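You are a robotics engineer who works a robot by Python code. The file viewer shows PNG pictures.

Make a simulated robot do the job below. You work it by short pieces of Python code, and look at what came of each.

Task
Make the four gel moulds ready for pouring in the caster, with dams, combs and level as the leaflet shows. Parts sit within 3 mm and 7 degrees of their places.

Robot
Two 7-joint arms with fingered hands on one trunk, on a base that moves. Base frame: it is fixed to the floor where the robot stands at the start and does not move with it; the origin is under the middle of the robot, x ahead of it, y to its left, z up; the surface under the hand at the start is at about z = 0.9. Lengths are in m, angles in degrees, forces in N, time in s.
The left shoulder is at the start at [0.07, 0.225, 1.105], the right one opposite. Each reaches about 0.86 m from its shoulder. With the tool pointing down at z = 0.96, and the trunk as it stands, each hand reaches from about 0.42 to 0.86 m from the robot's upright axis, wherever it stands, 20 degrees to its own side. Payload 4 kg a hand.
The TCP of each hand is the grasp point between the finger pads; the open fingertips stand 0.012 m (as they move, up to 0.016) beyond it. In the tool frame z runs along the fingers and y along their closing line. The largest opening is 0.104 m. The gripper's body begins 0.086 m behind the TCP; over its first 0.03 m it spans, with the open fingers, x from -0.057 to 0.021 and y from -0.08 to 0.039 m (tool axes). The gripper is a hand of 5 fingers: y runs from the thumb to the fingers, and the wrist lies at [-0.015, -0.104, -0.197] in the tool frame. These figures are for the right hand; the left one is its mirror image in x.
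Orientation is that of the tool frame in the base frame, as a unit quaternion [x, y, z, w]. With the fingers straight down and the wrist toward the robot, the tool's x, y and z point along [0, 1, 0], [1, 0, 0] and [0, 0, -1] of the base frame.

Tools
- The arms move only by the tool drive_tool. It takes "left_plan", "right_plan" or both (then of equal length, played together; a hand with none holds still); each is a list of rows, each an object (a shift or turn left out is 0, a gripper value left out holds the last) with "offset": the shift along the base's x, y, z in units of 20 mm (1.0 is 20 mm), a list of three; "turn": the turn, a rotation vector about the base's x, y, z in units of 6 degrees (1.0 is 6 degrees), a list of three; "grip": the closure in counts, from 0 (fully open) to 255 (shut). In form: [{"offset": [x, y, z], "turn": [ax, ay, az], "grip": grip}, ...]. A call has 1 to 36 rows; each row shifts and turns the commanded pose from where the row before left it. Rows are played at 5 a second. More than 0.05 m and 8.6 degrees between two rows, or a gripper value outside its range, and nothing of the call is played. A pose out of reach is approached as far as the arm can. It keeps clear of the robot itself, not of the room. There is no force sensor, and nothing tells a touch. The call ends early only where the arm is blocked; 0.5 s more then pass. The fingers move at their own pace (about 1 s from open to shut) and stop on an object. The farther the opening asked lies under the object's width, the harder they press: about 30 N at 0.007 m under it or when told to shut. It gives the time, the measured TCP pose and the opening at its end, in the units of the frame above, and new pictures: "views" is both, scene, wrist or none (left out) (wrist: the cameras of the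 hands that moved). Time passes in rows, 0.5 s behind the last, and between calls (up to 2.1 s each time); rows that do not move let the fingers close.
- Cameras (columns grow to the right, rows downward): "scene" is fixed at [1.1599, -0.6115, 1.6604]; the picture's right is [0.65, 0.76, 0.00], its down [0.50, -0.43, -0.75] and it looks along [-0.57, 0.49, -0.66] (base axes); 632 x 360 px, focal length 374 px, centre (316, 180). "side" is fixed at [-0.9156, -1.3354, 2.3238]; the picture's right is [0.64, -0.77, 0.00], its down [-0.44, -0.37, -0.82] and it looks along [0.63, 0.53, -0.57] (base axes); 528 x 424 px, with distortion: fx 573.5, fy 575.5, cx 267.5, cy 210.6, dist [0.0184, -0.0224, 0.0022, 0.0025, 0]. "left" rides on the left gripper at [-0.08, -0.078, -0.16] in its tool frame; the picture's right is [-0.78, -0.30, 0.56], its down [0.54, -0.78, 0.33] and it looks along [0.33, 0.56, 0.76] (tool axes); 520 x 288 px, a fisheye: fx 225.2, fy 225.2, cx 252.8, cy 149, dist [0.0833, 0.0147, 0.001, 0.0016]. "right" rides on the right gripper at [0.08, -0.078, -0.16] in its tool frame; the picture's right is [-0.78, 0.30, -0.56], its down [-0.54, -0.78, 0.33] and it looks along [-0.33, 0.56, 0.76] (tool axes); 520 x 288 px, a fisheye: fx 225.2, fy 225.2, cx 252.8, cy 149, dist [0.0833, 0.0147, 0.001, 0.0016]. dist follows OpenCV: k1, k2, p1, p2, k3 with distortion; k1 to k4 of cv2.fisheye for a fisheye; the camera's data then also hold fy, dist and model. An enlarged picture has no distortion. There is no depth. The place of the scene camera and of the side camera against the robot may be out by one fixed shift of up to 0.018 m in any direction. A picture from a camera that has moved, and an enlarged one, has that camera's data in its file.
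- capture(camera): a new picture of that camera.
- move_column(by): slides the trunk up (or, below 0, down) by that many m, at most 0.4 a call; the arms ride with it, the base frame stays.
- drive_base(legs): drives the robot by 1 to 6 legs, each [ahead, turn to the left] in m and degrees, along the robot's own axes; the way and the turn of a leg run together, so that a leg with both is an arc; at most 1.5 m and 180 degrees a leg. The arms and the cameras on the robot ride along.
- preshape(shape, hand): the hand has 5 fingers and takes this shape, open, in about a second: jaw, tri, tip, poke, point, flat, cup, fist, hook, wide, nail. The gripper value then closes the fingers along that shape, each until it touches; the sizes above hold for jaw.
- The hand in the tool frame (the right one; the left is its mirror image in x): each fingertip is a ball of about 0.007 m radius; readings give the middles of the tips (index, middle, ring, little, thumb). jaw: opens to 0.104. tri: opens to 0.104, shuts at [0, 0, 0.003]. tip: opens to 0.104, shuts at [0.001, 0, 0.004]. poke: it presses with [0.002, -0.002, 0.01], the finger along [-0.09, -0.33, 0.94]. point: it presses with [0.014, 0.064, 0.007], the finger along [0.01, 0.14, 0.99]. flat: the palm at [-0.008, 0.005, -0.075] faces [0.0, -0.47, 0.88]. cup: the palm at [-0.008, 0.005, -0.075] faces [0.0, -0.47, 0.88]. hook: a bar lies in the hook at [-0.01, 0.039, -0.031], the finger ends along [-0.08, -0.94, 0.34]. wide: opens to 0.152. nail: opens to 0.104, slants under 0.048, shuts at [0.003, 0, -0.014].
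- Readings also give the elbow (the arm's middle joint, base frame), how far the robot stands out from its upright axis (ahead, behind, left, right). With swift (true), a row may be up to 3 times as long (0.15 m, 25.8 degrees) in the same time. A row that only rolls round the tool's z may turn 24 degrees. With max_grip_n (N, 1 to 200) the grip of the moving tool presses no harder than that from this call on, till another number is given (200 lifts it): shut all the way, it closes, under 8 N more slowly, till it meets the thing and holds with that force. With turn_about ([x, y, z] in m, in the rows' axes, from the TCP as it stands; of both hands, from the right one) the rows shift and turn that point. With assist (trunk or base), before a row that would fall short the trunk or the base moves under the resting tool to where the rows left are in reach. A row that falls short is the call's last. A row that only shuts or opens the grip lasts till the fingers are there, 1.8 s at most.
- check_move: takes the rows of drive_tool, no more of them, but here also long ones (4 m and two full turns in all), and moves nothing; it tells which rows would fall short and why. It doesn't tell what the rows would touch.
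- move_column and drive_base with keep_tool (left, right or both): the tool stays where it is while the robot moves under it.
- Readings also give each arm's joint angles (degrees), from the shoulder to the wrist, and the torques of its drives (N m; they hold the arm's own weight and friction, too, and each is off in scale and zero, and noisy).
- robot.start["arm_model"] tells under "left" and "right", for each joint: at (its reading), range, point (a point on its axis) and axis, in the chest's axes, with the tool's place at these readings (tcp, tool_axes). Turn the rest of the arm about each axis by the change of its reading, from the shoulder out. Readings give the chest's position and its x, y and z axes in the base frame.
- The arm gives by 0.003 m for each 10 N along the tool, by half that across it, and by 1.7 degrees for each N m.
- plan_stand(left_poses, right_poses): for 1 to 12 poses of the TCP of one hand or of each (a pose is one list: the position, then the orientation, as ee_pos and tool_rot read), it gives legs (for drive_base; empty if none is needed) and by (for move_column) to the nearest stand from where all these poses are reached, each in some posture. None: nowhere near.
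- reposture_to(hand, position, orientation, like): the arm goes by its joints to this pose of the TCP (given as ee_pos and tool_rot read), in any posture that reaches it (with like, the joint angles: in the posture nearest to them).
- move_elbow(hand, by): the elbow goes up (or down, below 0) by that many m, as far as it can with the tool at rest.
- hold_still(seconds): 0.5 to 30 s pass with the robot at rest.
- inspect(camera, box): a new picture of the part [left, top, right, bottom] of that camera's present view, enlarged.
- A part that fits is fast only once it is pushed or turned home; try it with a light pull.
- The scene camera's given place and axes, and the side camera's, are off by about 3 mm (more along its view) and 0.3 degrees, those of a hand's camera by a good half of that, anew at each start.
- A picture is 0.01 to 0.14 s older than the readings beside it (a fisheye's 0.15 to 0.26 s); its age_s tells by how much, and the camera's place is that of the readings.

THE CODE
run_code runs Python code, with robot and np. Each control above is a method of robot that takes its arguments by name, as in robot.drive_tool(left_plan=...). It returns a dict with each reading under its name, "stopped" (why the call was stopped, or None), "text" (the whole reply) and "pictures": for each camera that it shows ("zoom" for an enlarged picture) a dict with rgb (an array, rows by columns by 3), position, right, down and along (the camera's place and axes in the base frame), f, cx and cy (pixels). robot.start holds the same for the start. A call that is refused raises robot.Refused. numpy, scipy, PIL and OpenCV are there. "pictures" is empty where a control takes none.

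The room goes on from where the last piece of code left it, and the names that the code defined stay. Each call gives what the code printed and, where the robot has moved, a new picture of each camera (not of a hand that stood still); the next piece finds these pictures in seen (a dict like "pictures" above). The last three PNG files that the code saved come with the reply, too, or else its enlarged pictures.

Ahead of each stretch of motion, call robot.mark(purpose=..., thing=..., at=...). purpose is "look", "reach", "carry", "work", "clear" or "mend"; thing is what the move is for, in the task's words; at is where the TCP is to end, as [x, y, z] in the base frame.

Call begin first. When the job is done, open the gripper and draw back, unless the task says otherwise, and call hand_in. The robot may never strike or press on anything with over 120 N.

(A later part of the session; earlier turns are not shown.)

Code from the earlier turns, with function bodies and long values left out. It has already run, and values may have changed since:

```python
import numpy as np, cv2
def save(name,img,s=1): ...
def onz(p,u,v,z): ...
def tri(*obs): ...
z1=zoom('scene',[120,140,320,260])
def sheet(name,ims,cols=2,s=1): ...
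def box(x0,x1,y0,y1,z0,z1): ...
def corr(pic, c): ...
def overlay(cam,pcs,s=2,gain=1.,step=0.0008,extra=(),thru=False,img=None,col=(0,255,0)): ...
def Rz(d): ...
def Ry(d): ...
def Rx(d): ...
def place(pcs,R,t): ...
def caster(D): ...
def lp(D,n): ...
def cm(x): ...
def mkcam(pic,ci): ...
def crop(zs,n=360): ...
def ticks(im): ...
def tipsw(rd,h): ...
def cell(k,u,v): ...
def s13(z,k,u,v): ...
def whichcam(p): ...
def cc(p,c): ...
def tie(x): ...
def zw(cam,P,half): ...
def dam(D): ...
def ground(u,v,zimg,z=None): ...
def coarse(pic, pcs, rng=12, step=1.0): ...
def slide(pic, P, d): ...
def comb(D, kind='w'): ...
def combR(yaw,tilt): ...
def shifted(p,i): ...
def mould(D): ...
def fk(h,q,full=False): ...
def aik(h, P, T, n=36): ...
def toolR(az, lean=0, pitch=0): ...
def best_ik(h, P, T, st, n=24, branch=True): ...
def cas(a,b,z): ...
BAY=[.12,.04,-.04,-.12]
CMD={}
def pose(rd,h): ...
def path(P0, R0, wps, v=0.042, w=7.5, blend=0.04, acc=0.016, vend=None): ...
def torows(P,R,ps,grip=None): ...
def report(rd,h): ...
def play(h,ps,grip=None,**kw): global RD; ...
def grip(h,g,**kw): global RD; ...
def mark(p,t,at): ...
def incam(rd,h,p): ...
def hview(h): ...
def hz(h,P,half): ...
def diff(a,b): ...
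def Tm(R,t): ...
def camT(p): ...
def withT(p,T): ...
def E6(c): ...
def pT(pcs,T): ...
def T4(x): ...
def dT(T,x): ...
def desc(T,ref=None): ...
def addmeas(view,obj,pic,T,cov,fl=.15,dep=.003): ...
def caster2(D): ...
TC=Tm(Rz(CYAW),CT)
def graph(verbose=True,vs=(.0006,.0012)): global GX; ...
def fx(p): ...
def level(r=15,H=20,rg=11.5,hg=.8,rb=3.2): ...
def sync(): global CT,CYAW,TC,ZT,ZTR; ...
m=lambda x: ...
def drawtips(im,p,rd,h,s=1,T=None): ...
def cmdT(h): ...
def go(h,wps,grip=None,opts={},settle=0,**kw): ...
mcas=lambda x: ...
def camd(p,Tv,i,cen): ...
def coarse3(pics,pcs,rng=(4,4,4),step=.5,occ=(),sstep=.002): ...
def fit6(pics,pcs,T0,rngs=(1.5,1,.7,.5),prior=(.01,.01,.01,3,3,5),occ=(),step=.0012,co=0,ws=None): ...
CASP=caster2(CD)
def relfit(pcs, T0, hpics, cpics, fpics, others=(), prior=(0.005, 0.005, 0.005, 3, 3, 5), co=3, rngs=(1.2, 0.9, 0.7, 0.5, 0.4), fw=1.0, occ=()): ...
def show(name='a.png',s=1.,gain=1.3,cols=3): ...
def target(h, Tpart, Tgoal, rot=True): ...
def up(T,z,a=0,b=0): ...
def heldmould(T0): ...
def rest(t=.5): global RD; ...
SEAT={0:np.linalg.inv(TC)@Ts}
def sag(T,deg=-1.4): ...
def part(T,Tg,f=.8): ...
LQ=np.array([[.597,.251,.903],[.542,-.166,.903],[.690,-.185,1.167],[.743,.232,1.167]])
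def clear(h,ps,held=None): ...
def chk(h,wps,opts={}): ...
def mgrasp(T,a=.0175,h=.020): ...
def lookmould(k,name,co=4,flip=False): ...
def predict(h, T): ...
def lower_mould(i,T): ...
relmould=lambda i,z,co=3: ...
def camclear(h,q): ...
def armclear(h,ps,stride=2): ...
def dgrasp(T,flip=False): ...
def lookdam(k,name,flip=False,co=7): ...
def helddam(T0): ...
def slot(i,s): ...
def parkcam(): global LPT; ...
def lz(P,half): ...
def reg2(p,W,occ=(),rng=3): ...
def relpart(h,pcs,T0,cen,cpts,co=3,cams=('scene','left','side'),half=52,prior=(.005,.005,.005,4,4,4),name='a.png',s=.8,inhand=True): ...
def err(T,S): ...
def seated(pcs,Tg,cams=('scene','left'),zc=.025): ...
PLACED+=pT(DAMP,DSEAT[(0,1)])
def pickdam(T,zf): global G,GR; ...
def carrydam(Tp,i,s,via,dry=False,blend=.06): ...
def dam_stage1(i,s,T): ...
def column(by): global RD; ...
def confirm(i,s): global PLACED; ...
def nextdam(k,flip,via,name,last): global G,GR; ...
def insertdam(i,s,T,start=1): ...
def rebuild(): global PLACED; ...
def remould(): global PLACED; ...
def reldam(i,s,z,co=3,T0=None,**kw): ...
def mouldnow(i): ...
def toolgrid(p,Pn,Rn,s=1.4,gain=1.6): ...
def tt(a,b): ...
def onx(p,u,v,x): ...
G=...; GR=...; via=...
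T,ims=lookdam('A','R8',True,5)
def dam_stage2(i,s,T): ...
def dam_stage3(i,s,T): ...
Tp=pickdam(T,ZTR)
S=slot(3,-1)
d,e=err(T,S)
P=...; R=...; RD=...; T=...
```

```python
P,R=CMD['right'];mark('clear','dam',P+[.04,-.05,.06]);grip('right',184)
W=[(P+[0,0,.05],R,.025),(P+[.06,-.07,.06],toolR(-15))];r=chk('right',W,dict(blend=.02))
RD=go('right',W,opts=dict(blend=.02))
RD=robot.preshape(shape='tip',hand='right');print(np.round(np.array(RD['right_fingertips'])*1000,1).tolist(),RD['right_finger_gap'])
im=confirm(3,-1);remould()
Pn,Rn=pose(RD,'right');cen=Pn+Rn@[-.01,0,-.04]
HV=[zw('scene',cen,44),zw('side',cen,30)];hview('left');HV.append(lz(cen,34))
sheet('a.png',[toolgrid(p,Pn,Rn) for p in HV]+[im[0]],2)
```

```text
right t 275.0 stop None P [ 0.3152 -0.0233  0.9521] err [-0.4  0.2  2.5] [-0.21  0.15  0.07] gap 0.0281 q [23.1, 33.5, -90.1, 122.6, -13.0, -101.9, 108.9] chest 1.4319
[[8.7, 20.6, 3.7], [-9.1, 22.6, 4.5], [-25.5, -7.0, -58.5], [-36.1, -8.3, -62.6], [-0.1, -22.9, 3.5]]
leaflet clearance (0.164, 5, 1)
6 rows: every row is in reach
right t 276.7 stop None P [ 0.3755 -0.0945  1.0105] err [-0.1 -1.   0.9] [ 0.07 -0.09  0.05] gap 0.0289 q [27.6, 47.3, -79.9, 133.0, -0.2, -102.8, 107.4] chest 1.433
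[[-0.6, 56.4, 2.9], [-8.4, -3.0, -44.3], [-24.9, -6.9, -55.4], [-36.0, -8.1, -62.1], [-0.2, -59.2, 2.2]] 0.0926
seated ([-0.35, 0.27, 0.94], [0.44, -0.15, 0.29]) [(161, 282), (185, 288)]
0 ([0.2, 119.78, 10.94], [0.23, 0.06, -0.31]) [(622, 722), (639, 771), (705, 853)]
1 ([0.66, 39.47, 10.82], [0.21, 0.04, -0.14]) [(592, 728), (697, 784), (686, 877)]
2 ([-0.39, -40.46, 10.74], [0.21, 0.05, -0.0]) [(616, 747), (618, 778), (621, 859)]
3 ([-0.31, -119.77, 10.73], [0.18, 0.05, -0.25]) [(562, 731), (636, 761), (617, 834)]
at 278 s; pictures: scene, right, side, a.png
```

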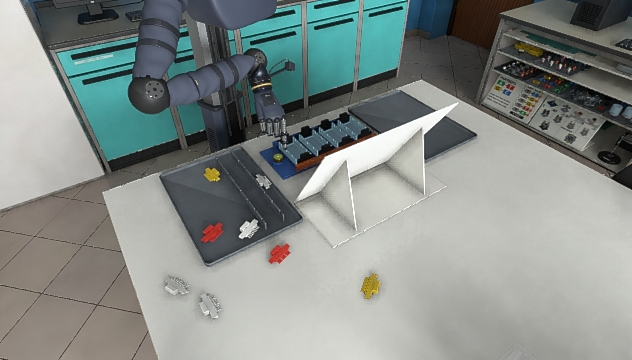

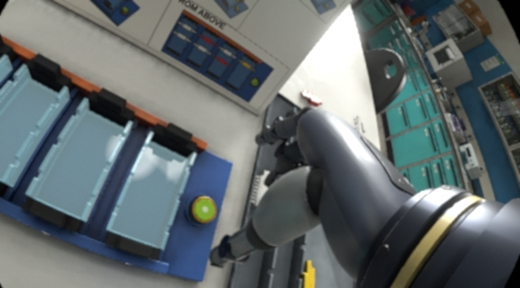

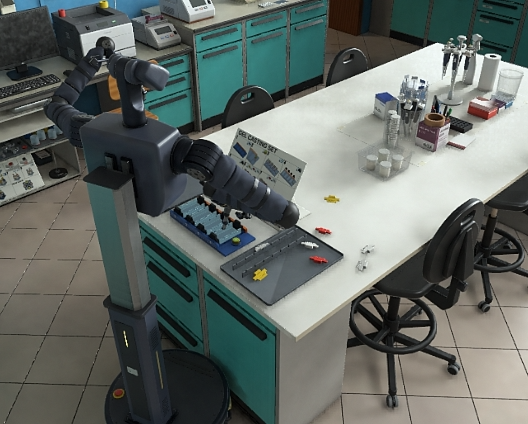

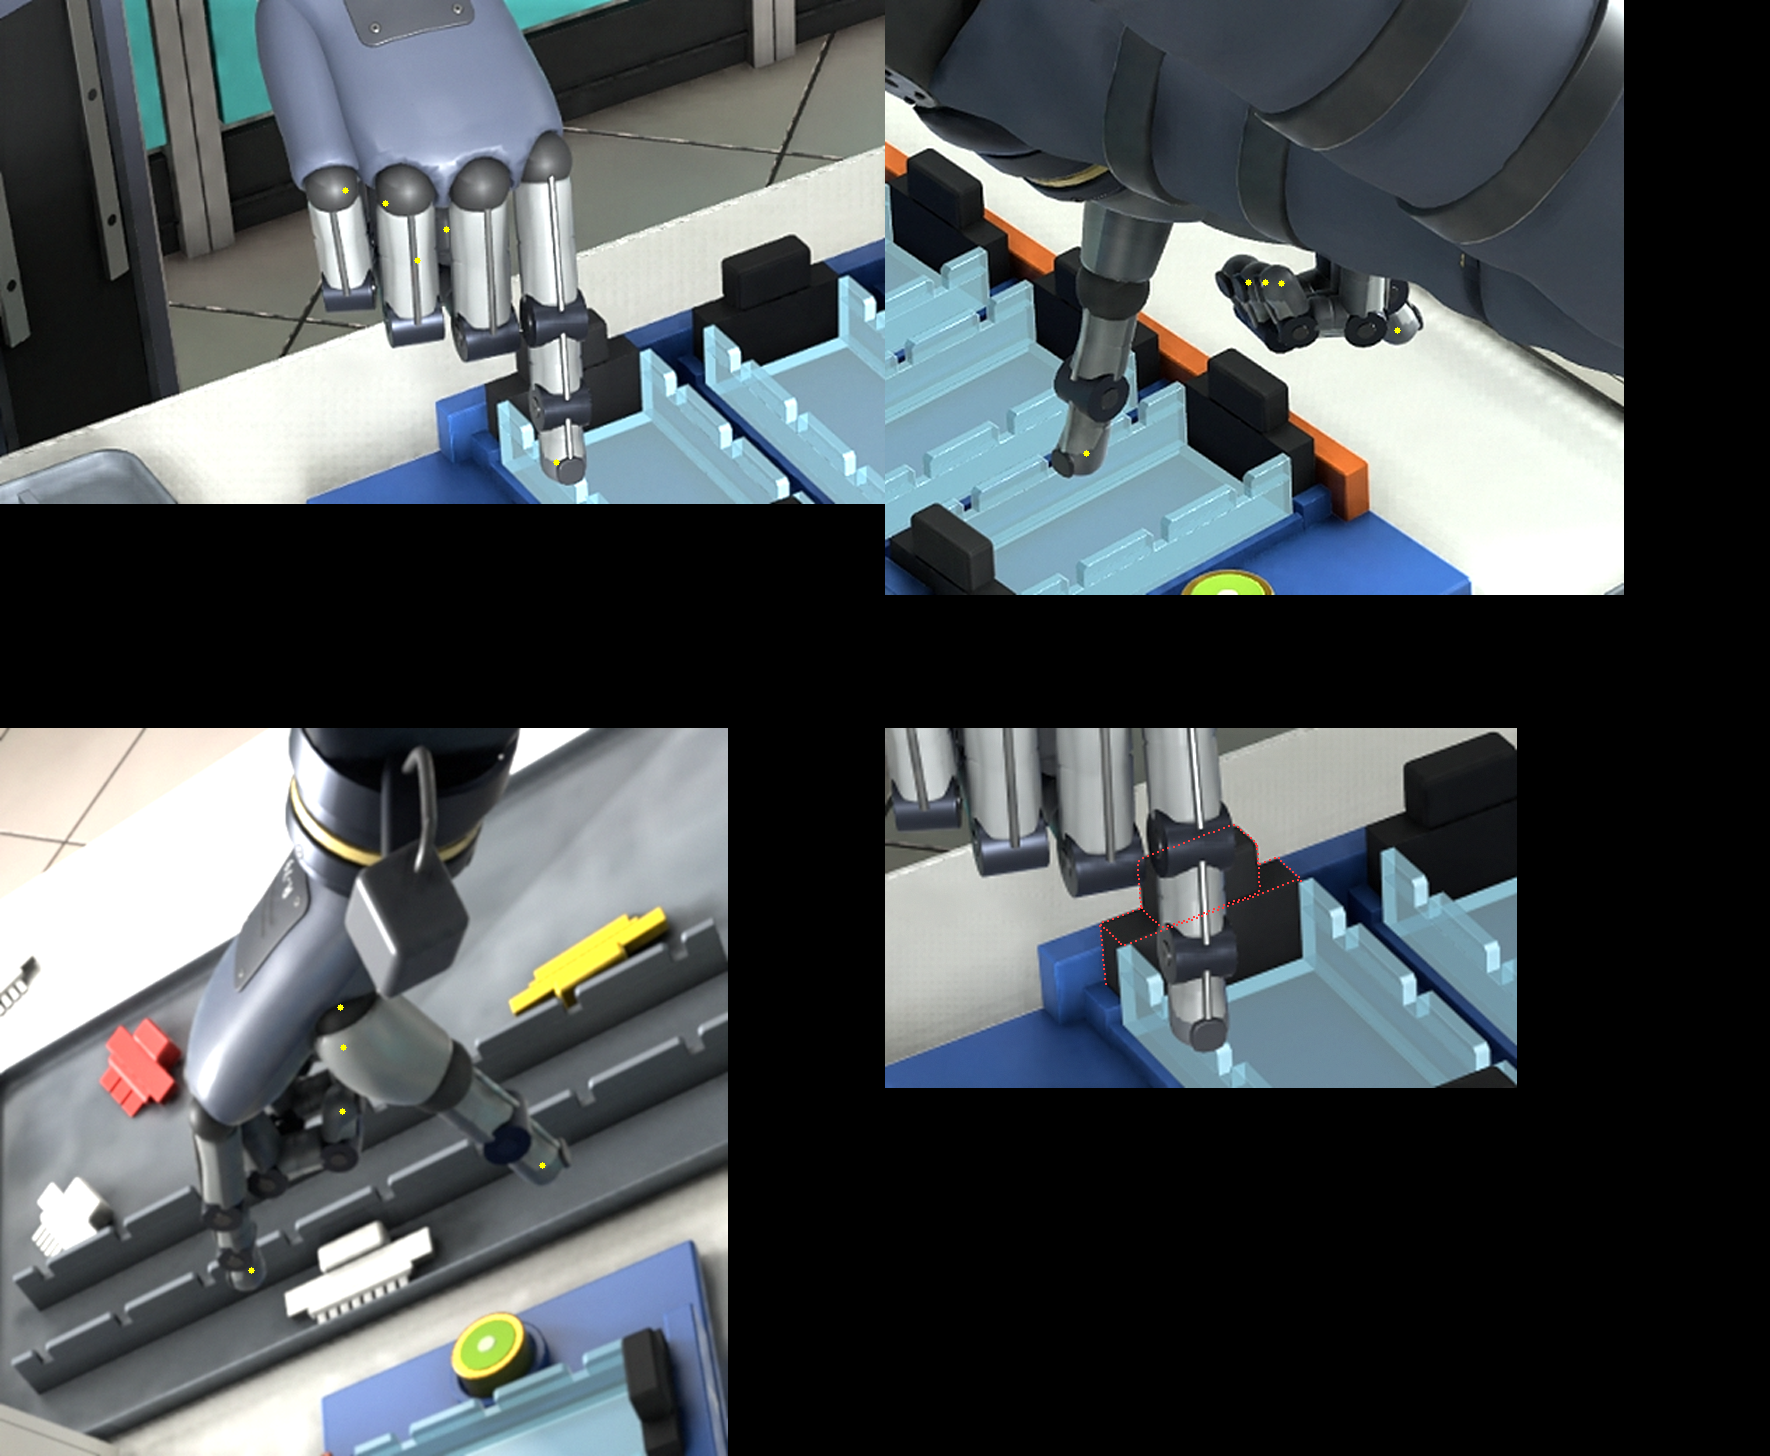

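```python
hview('right');HV[2]=reg2(HV[2],pT(CASP+PLACED,TC))
def t2(*obs):
    o=[(HV[k],(u-885*(k==1))/1.4,(v-728*(k==2))/1.4) for k,u,v in obs];X,e=tri(*o);return np.round(Rn.T@(X-Pn)*1000,1),e
print('mid PIP +x end',t2((0,517,333),(2,267,1183)),'mid DIP +x',onx(HV[2],339/1.4,(1157-728)/1.4,-.001))
print('idx PIP +x',t2((0,586,318),(2,222,1220)),'idx DIP +x',t2((0,590,405),(2,235,1259)),'idx MCP',t2((0,547,158),(2,213,1118)))
print('little PIP -x',t2((0,323,294),(1,1366,329)),'little DIP',onx(HV[1],(1298-885)/1.4,329/1.4,-.047))
print('ring PIP -x',[onx(HV[0],387/1.4,328/1.4,x) for x in(-.032,-.034)],'mid PIP -x',[onx(HV[0],457/1.4,341/1.4,x) for x in(-.016,-.018)])
print('thumb IP',t2((1,1106,398),(2,508,1143)),'MP',t2((1,1113,296),(2,455,1075)))
def rack(D):
    L,sp,t,H,nw,nd,pitch,n0=np.array(D)/1000;p=[]
    for y in(sp/2,-sp/2):
        p.append(box(-L/2,L/2,y-t/2,y+t/2,0,H-nd));c=[n0+(k-4)*pitch for k in range(9)];c=[a for a in c if abs(a)<L/2]
        e=[-L/2]+[v for a in c for v in(a-nw/2,a+nw/2)]+[L/2]
        for i in range(len(e)//2):
            a,b=e[2*i],e[2*i+1];cc_=.0015
            prof=[(a,H-nd),(b,H-nd),(a,H-cc_),(b,H-cc_),(a+(cc_ if i else 0),H),(b-(cc_ if i<len(e)//2-1 else 0),H)]
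            p.append(np.array([[u,yy,v] for u,v in prof for yy in(y-t/2,y+t/2)]))
    return p
z1c=fx(z1)
for u,v in((905,534),(1013,486)): print(onz(z1c,u/2,v/2,ZTR))
for u,v in((606,100),(700,67),(903,497),(1010,447)): print(onz(z1c,u/2,v/2,ZTR+.024))
RS=[zw('scene',P_,36) for P_ in([.27,-.22,.92],[.42,-.24,.92],[.55,-.26,.92])]+[zw('side',P_,26) for P_ in([.27,-.22,.92],[.52,-.26,.92])]
sheet('a.png',[p['rgb']*1.4 for p in RS],3)
```

```text
mid PIP +x end (array([ -3.1,  34.1, -30. ]), [0.0012, 0.0012]) mid DIP +x [ -1.    3.5 -32.4]
idx PIP +x (array([ 14.1,  46.9, -37.5]), [0.0005, 0.0005]) idx DIP +x (array([ 10.1,  54.6, -13.7]), [0.0013, 0.0013]) idx MCP (array([ 13. ,  28. , -79.9]), [0.0002, 0.0002])
little PIP -x (array([-51.4,  12.8, -44.6]), [0.0008, 0.0008]) little DIP [-47.   -9.5 -51.9]
ring PIP -x [array([-32. ,   5.9, -22.2]), array([-34. ,  12.5, -26.8])] mid PIP -x [array([-16. ,  21. , -22.2]), array([-18. ,  27.1, -26.6])]
thumb IP (array([  1. , -51.3, -14.1]), [0.0011, 0.0011]) MP (array([  2.1, -46.2, -50.2]), [0.001, 0.001])
[ 0.5727 -0.2867  0.9066]
[ 0.5809 -0.2334  0.9066]
[ 0.2397 -0.2432  0.9306]
[ 0.2468 -0.1905  0.9306]
[ 0.5735 -0.2857  0.9306]
[ 0.5799 -0.2326  0.9306]
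at 278 s; pictures: a.png
```

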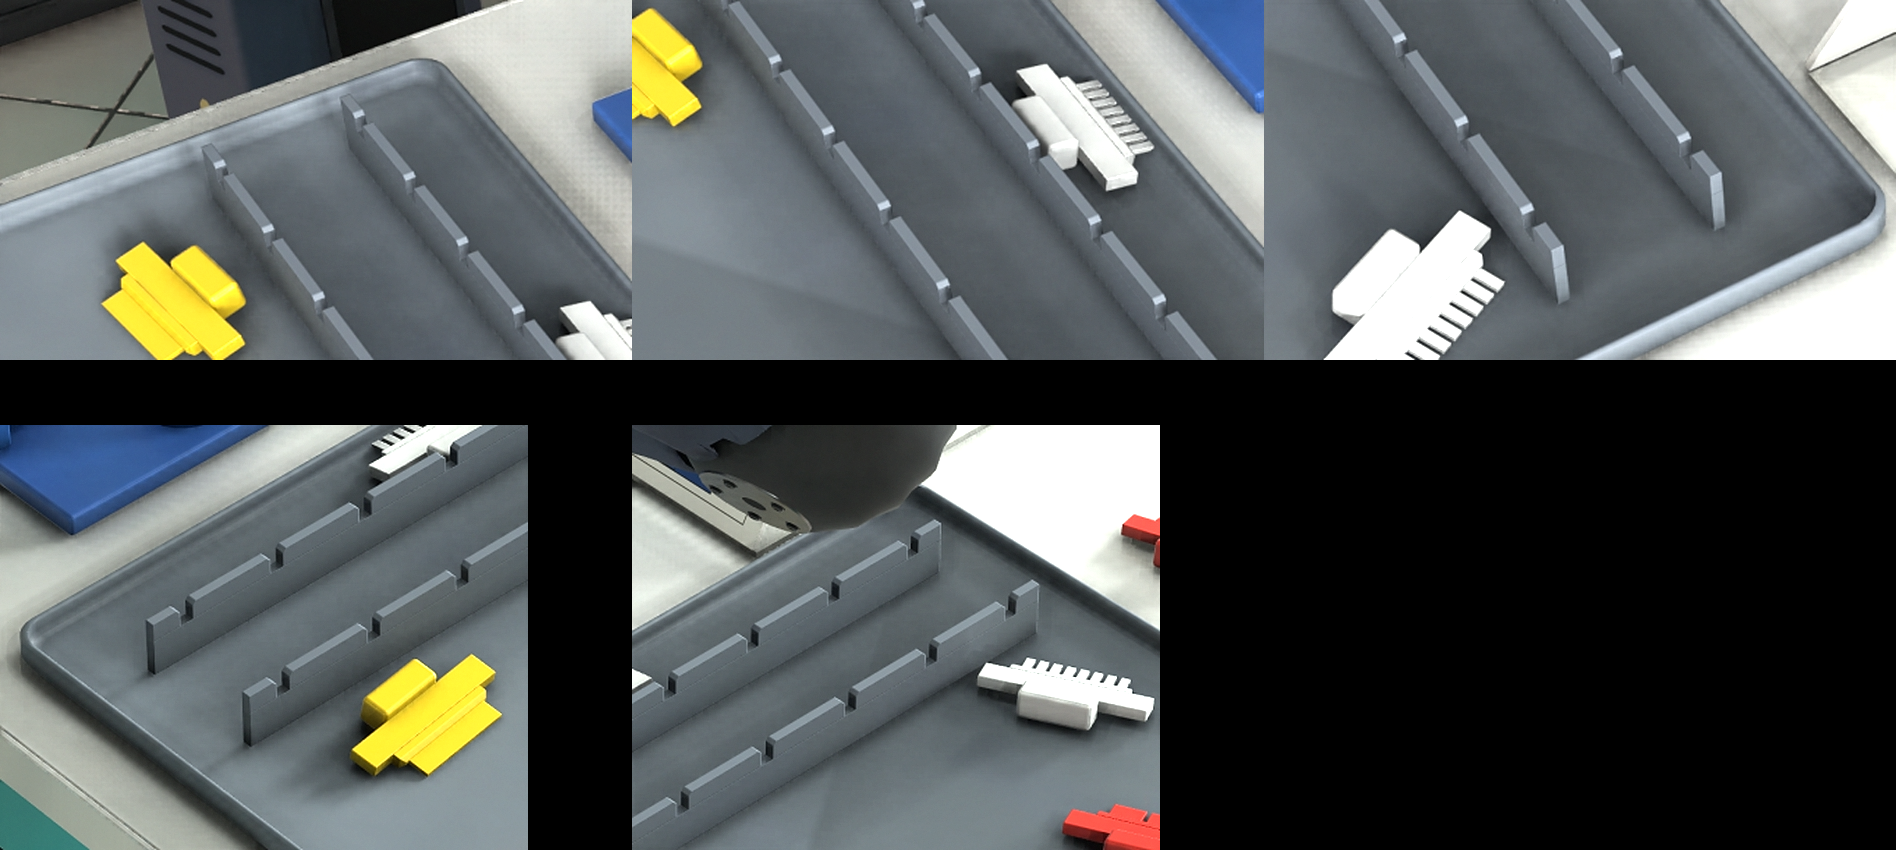

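```python
import dis
np.set_printoptions(precision=4,suppress=True)
print(toolR(0));print(toolR(0,30));print(toolR(0,0,30))
def disc(f):
    out=[]
    for i in dis.get_instructions(f):
        if i.opname in('RESUME','PUSH_NULL','CACHE','PRECALL','COPY_FREE_VARS','MAKE_CELL'):continue
        a=i.argrepr
        if i.opname.startswith('LOAD'): out.append(a.replace('NULL + ','').replace(' + NULL','').replace('NULL|self + ','.'))
        elif i.opname.startswith('STORE_FAST') or i.opname.startswith('STORE_GLOBAL') or i.opname.startswith('STORE_DEREF'): out.append('=>'+a+';')
        else: out.append(i.opname.lower()[:8]+(':'+a if a else ''))
    print(f.__name__,' '.join(out)[:3500]);print()
for f in [relpart,fit6,coarse3,path,play,chk,grip]: disc(f)
print(RD.keys())
```

```text
_o:+ binary_o:/= =>n; pic 'f' binary_s np median|self P pic 'position' binary_s binary_o:- pic 'along' binary_s binary_o:@ call binary_o:/ 1000 binary_o:/ =>ppm; np stack|self range 3 call get_iter k swap build_li swap get_iter for_iter:to L7 =>k; proj pic P np eye|self 3 call k binary_s 0.001 binary_o:* binary_o:+ call uv binary_o:- n binary_o:* sum|self 1 call 1000 binary_o:* list_app jump_bac:to L6 end_for pop_top swap =>k; 1 call =>Jn; np linalg norm|self rng call ppm binary_o:* 1.3 binary_o:* 3 binary_o:+ =>R; np arange|self R unary_ne R 0.5 call =>s; np stack|self n None None build_sl 1 build_tu binary_s unary_ne n None None build_sl 0 build_tu binary_s build_li 1 call =>tt; 0 =>pr; (-2, 2) get_iter for_iter:to L11 =>k; uv None None build_sl None None None build_sl build_tu binary_s s None None None build_sl None build_tu binary_s n None None build_sl None None None build_sl build_tu binary_s binary_o:* binary_o:+ k tt None None build_sl None None None build_sl build_tu binary_s binary_o:*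 binary_o:+ 0.5 binary_o:- =>q; pr np stack|self g get_iter c swap build_li swap get_iter for_iter:to L10 =>c; map_coordinates c q (Ellipsis, 1) binary_s q (Ellipsis, 0) binary_s build_li 1 'nearest' ('order', 'mode') call_kw list_app jump_bac:to L9 end_for pop_top swap =>c; -1 call 2 binary_o:/ binary_o:+ =>pr; jump_bac:to L8 end_for pop_top np linalg norm|self gaussian_filter1d pr 2 1 1 ('axis', 'order') call_kw 2 ('axis',) call_kw 2 binary_o:* np sqrt|self 3 call binary_o:/ =>d; np minimum|self np maximum|self d gaussian_filter1d d 3 ppm binary_o:* 1 ('axis',) call_kw binary_o:- 0 call 5 call 0.7 binary_o:** =>d; gaussian_filter1d d max 1 step ppm binary_o:* 0.7 binary_o:* call 1 ('axis',) call_kw =>d; np clip|self Gd Jn T binary_o:@ R binary_o:+ 2 binary_o:* 0.5 binary_o:+ a

path np array|self P0 float call build_li wps get_iter a swap build_li swap get_iter for_iter:to L2 =>a; np array|self a 0 binary_s float call list_app jump_bac:to L1 end_for pop_top swap =>a; binary_o:+ =>Ps, R0; build_li wps get_iter a swap build_li swap get_iter for_iter:to L4 =>a, a; 1 binary_s list_app jump_bac:to L3 end_for pop_top swap =>a; binary_o:+ =>Rs, wps; get_iter a swap build_li swap get_iter for_iter:to L8 =>a; len a call 2 compare_:bool(>) pop_jump:to L6 a 2 binary_s jump_for:to L7 v list_app jump_bac:to L5 end_for pop_top =>vs; =>a; v np radians|self w call binary_o:/ =>k; Rot from_matrix|self Rs 0 binary_s call as_quat|self call build_li =>Q; Rs 1 None binary_s get_iter for_iter:to L12 =>R; Rot from_matrix|self R call as_quat|self call =>q, Q; append|self q, Q -1 binary_s binary_o:@ 0 compare_:bool(>) pop_jump:to L10 q jump_for:to L11 q unary_ne call pop_top jump_bac:to L9 end_for pop_top build_li =>X; build_li =>VV; 0.0005 =>ds; range len wps call call get_iter extended for_iter:to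 L14 =>i; Rot from_quat|self Q i 1 binary_o:+ binary_s call Rot from_quat|self Q i binary_s call inv|self call binary_o:* magnitude|self call =>ang; max 2 int max np linalg norm|self Ps i 1 binary_o:+ binary_s Ps i binary_s binary_o:- call ang k binary_o:* call ds binary_o:/ call call =>n; np arange|self n call n binary_o:/ =>t; Slerp 0 1 build_li Rot from_quat|self Q i binary_s Q i 1 binary_o:+ binary_s build_li call call t call as_quat|self call =>q, q; np sign|self q, Q i binary_s binary_o:@ call None None build_sl None build_tu binary_s binary_o:*= =>q; X append|self np c_ Ps i binary_s t None None build_sl None build_tu binary_s Ps i 1 binary_o:+ binary_s Ps i binary_s binary_o:- binary_o:* binary_o:+ q build_tu binary_s call pop_top VV append|self np full|self n vs i binary_s call call pop_top extended jump_bac:to L13 end_for pop_top X get_iter a swap build_li swap get_iter for_iter:to L16 =>a; len a call list_app jump_bac:to L15 end_for pop_top =>ns; =>a; np vstack|self X np r_ Ps -1 binary_s Q -1 binary_s build_tu binary_s None binary_s build_li binary_o:+ call =>X; np r_ np concatenate|self VV call vs -1 binary_s build_tu binary_s =>VV; X copy|self call =>Y; 0 =>c; range len wps call 1 binary_o:- call get_iter for_iter:to L19 =>i; c ns i binary_s binary_o:+= =>c; int min blend ds binary_o:/ ns i binary_s 0.5 binary_o:* ns i 1 binary_o:+ binary_s 0.5 binary_o:* call call =>m; m 1 compare_:bool(>) pop_jump:to L18 jump_bac:to L17 np linspace|self 0 1 2 m binary_o:* 1 binary_o:+ call None None build_sl None build_tu binary_s =>t; 1 t binary_o:- 2 binary_o:** X c m binary_o:- binary_s binary_o:* 2 t binary_o:* 1 t binary_o:- binary_o:* X c binary_s binary_o:* binary_o:+ t t binary_o:* X c m binary_o:+ binary_s binary_o:* binary_o:+ Y c m binary_o:- c m binary_o:+ 1 binary_o:+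 store_sl jump_bac:to L17 end_for pop_top Rot from_quat|self Y None None build_sl 3 None build_sl build_tu binary_s call =>R; np maximum|self np linalg norm|self np diff|self Y None None build_sl None 3 build_sl build_tu binary_s 0 ('axis',) call_kw 1 ('axis',) call_kw R 1 None binary_s R None -1 binary_s inv|self call binary_o:* magnitude|self call k binary_o:* call 1e-09 binary_o:+ =>d; VV copy|self call =>V; min V 0 binary_s acc 0.4 binary_o:* call V 0 store_su min V -1 binary_s vend copy to_bool pop_jump:to L20 pop_top acc 0.3 binary_o:* call V -1 store_su range 1 len V call call get_iter for_iter:to L22 =>i; min V i binary_s np sqrt|self V i 1 binary_o:- binary_s 2 

play torows build_li CMD h binary_s list_ext ps list_app grip list_app call_int:INTRINSIC_LIST_TO_TUPLE call_fun =>rows; range 0 len rows call 36 call get_iter for_iter:to L6 =>i; robot drive_tool () build_ma h '_plan' binary_o:+ rows, i i 36 binary_o:+ binary_s build_ma dict_mer kw dict_mer call_fun =>RD; ps min i 35 binary_o:+ len ps call 1 binary_o:- call binary_s CMD h store_su LOG append|self h CMD h binary_s RD items|self call get_iter k v swap build_ma swap get_iter for_iter:to L4 unpack_s =>k, v; k 'pictures' compare_:bool(!=) pop_jump:to L3 jump_bac:to L2 k, v map_add jump_bac:to L2 end_for pop_top swap =>v; =>k; build_tu call pop_top RD 'stopped' binary_s to_bool pop_jump:to L5 jump_bac:to L1 print RD 'text' binary_s None 600 binary_s call pop_top pop_top jump_for:to L7 end_for pop_top report RD h call pop_top RD return_v swap pop_top swap =>v; =>k; reraise

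chk path build_li CMD h binary_s list_ext wps list_app call_int:INTRINSIC_LIST_TO_TUPLE build_ma opts dict_mer call_fun =>ps; len ps call =>n; clear h, ps call pop_top n 36 compare_:bool(<=) pop_jump:to L1 ps jump_for:to L4 np linspace|self 1 n 1 binary_o:- 36 call get_iter i swap build_li swap get_iter for_iter:to L3 =>i, ps; int i call binary_s list_app jump_bac:to L2 end_for pop_top swap =>i; =>ps; robot check_move () build_ma h '_plan' binary_o:+ torows build_li CMD h binary_s list_ext ps list_app call_int:INTRINSIC_LIST_TO_TUPLE call_fun build_ma dict_mer call_fun =>r; print n 'rows:' r 'text' binary_s split|self '\n' h binary_o:+ ' fingertips' binary_o:+ call 0 binary_s None 700 binary_s call pop_top r return_v swap pop_top swap =>i; reraise

grip robot drive_tool () build_ma h '_plan' binary_o:+ 'grip' int g call build_ma build_li build_ma dict_mer kw dict_mer call_fun =>RD; LOG append|self h CMD h binary_s RD items|self call get_iter k v swap build_ma swap get_iter for_iter:to L3 unpack_s =>k, v; k 'pictures' compare_:bool(!=) pop_jump:to L2 jump_bac:to L1 k, v map_add jump_bac:to L1 end_for pop_top swap =>v; =>k; build_tu call pop_top report RD h call pop_top print np round|self np array|self RD h '_fingertips' binary_o:+ binary_s call 1000 binary_o:* 1 call tolist|self call call pop_top RD return_v swap pop_top swap =>v; =>k; reraise

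dict_keys(['stopped', 'text', 'time_s', 'left_ee_pos', 'left_tool_rot', 'left_finger_gap', 'left_shape', 'left_fingertips', 'left_joint angles', 'left_joint torques', 'left_elbow', 'right_ee_pos', 'right_tool_rot', 'right_finger_gap', 'right_shape', 'right_fingertips', 'right_joint angles', 'right_joint torques', 'right_elbow', 'trunk travel left (down, up)', 'robot x, y, heading', 'stands out', 'chest position', 'chest axes', 'pictures'])
at 278 s; pictures: none, as the robot has not moved
```

```python
p=robot.capture(camera='scene')['pictures']['scene'];save('s.png',p['rgb'],2)
z=zw('scene',np.array([.5,-.36,.91]),110);save('a.png',z['rgb'],2)
z=zw('side',np.array([.5,-.36,.91]),75);save('b.png',z['rgb'],2)
```

```text
at 278 s; pictures: s.png, a.png, b.png
```

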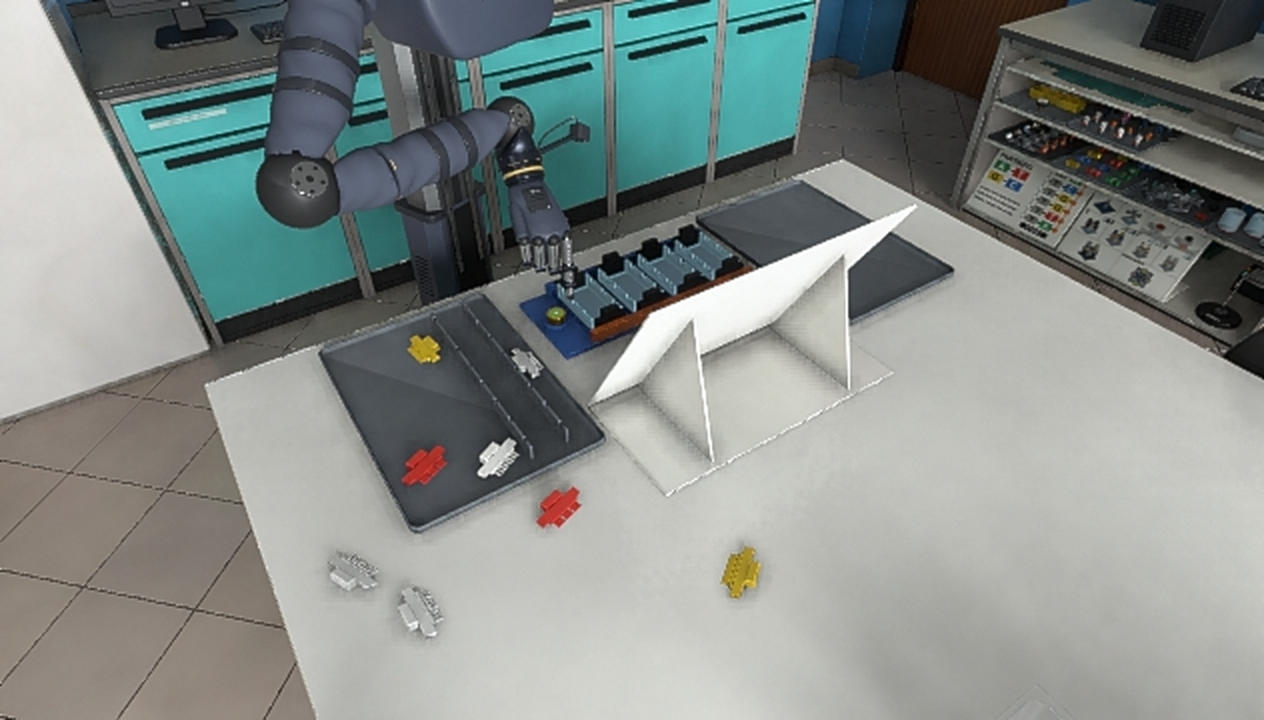

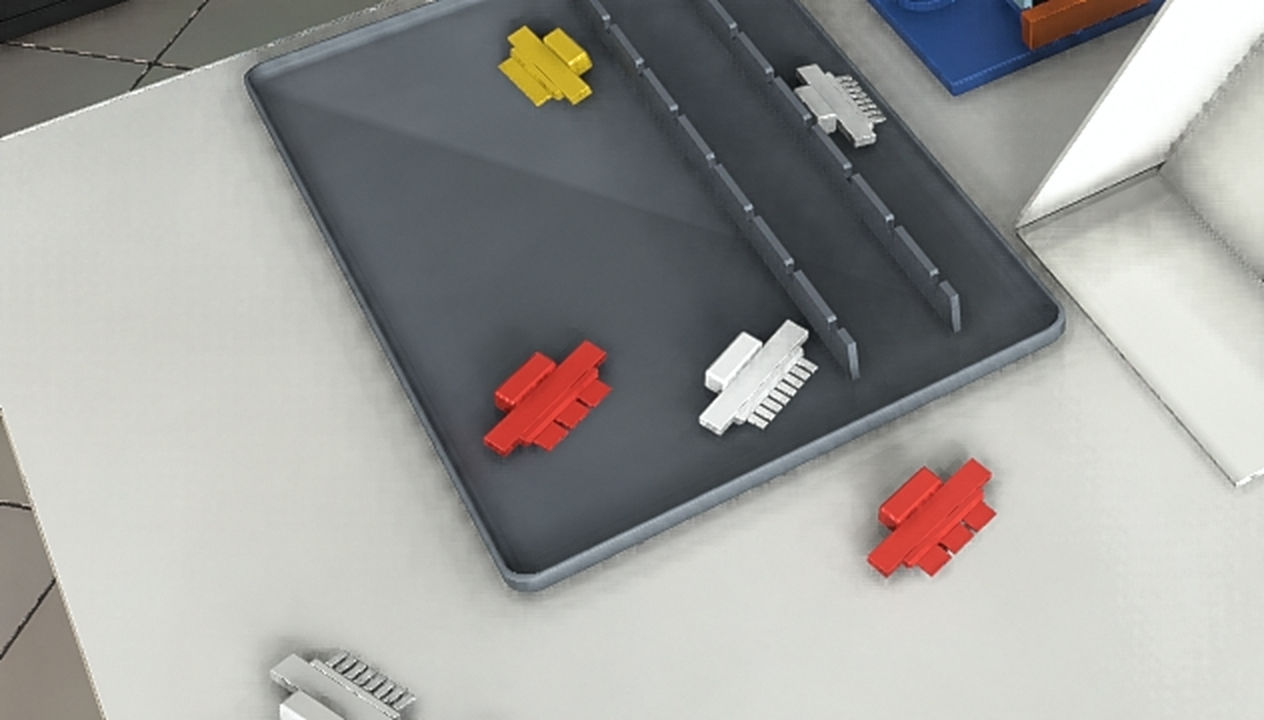

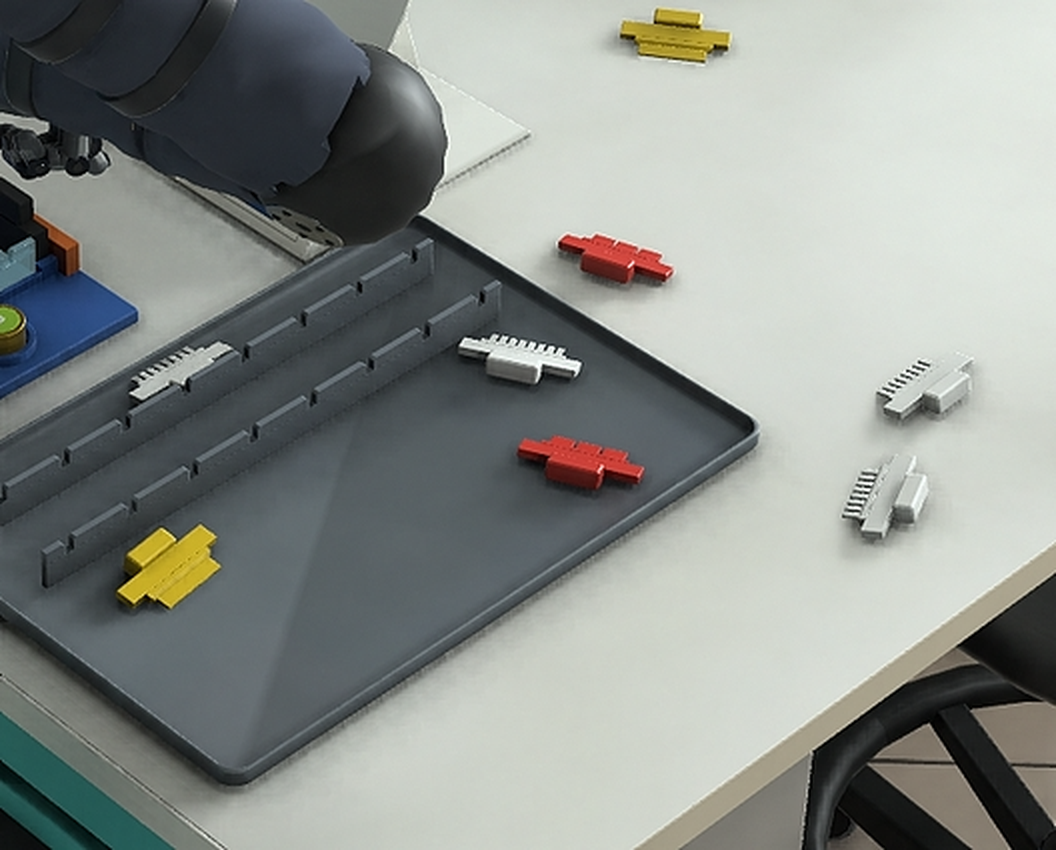

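```python
print(toolR(0));print(toolR(0,30));print(toolR(0,0,30))
disc(relpart)
c=np.mean(LQ,axis=0)
z=zw('side',c,62);save('a.png',z['rgb'],2)
hview('left');z=lz(c,60);save('b.png',z['rgb'],2)
```

```text
[[ 0.  1.  0.]
 [ 1.  0.  0.]
 [ 0.  0. -1.]]
[[ 0.     1.     0.   ]
 [ 0.866  0.     0.5  ]
 [ 0.5    0.    -0.866]]
[[ 0.     0.866 -0.5  ]
 [ 1.     0.     0.   ]
 [ 0.    -0.5   -0.866]]
relpart hview h call pop_top CASP PLACED binary_o:+ =>stat; pT stat TC call =>W; hz h, cen half call build_li =>hp, hp; cpts get_iter P hf swap build_li swap get_iter for_iter:to L2 unpack_s =>P, hf; hz h, P hf call list_app jump_bac:to L1 end_for pop_top swap =>hf; =>P; binary_o:+ =>cp; fit6 cp stat TC 0.002 4 pT pcs T0 call (0.005, 0.005, 0.005, 0.3, 0.3, 0.3) (1.2, 0.8, 0.5) ('step', 'co', 'occ', 'prior', 'rngs') call_kw unpack_s =>Tc; =>info; =>cov; TC np linalg inv|self Tc call binary_o:@ =>D; D camT hp 0 binary_s call binary_o:@ =>Tv; Tc cov build_tu relfit store_at:cas build_li =>fp; cams get_iter for_iter:to L7 =>c; c 'left' compare_:bool(==) pop_jump:to L4 hview 'left' call pop_top fp append|self reg2 lz cen 17 call W pT pcs T0 call call call pop_top jump_bac:to L3 fp append|self zw c cen c 'scene' compare_:bool(==) pop_jump:to L5 24 jump_for:to L6 18 call call pop_top jump_bac:to L3 end_for pop_top T0 copy|self call =>T1; T1 None 3 build_sl 3 build_tu copy copy binary_s coarse3 withT hp 0 binary_s Tv call build_li fp binary_o:+ pT pcs T1 call co build_tu 3 binary_o:* 0.001 W LEAF binary_o:+ 0.5 ('sstep', 'occ', 'step') call_kw binary_o:+= swap swap store_su T1 pcs build_tu <code object <lambda> at 0x7f0e3adff130, file "<string>", line 15> make_fun set_func:closure =>mp; W build_tu <code object <lambda> at 0x7f0e3aa18ed0, file "<string>", line 15> make_fun set_func:closure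 =>ms; pT pcs T1 call =>O; dict hp 0 binary_s mp camd hp 0 binary_s Tv 6 T1 None 3 build_sl 3 build_tu binary_s call 0.0007 W ('pic', 'model', 'cam', 'step', 'occ') call_kw build_li =>terms; terms cp get_iter p swap build_li swap get_iter for_iter:to L9 =>p; dict p ms camd p Tv 6 T1 None 3 build_sl 3 build_tu binary_s call 0.0015 O ('pic', 'model', 'cam', 'step', 'occ') call_kw list_app jump_bac:to L8 end_for pop_top swap =>p; binary_o:+= =>terms; 12 =>n; fp get_iter for_iter:to L11 =>p; terms dict p mp shifted p n call 0.0008 W LEAF binary_o:+ ('pic', 'model', 'cam', 'step', 'occ') call_kw dict p ms shifted p n call 0.002 O LEAF binary_o:+ ('pic', 'model', 'cam', 'step', 'occ') call_kw build_li binary_o:+= =>terms; n 2 binary_o:+= =>n; jump_bac:to L10 end_for pop_top efit terms np zeros|self n call 0.001 build_li 3 binary_o:* 1 build_li 3 binary_o:* binary_o:+ 2 binary_o:* 0.001 build_li n 12 binary_o:- binary_o:* binary_o:+ (1.5, 1.1, 0.8, 0.6, 0.45) list prior call 0.003 build_li 3 binary_o:* binary_o:+ 0.2 build_li 3 binary_o:* binary_o:+ 0.0005 build_li n 12 binary_o:- binary_o:* binary_o:+ ('rngs', 'prior') call_kw unpack_s =>x; =>info; dT T1 x call =>T; camT terms 0 binary_s 'cam' binary_s x call call relfit store_at:cam 1 len cp call binary_o:+ =>k; terms 0 binary_s 'cam' binary_s x call build_li terms k None 2 build_sl binary_s get_iter t swap build_li swap get_iter for_iter:to L13 =>t; t 'cam' binary_s x call list_app jump_bac:to L12 end_for pop_top swap =>t; binary_o:+ relfit store_at:pics pT pcs T call W binary_o:+ relfit store_at:all print 'cam off' desc Tc TC call 0 binary_s 'part inliers' info 0 binary_s build_li info k None 2 build_sl binary_s binary_o:+ get_iter a b c swap build_li swap get_iter for_iter:to L15 unpack_s =>a; =>b; =>c; a b build_tu list_app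 jump_bac:to L14 end_for pop_top swap =>c; =>b; =>a; 'static' sum <code object <genexpr> at 0x7f0e3a7c0030, file "<string>", line 23> make_fun info 1 k binary_s get_iter call call 'sd' np round|self efit sd None 6 binary_s build_li (1000.0, 1000.0, 1000.0, 1, 1, 1) list_ext binary_o:* 2 call call pop
at 278 s; pictures: a.png, b.png
```

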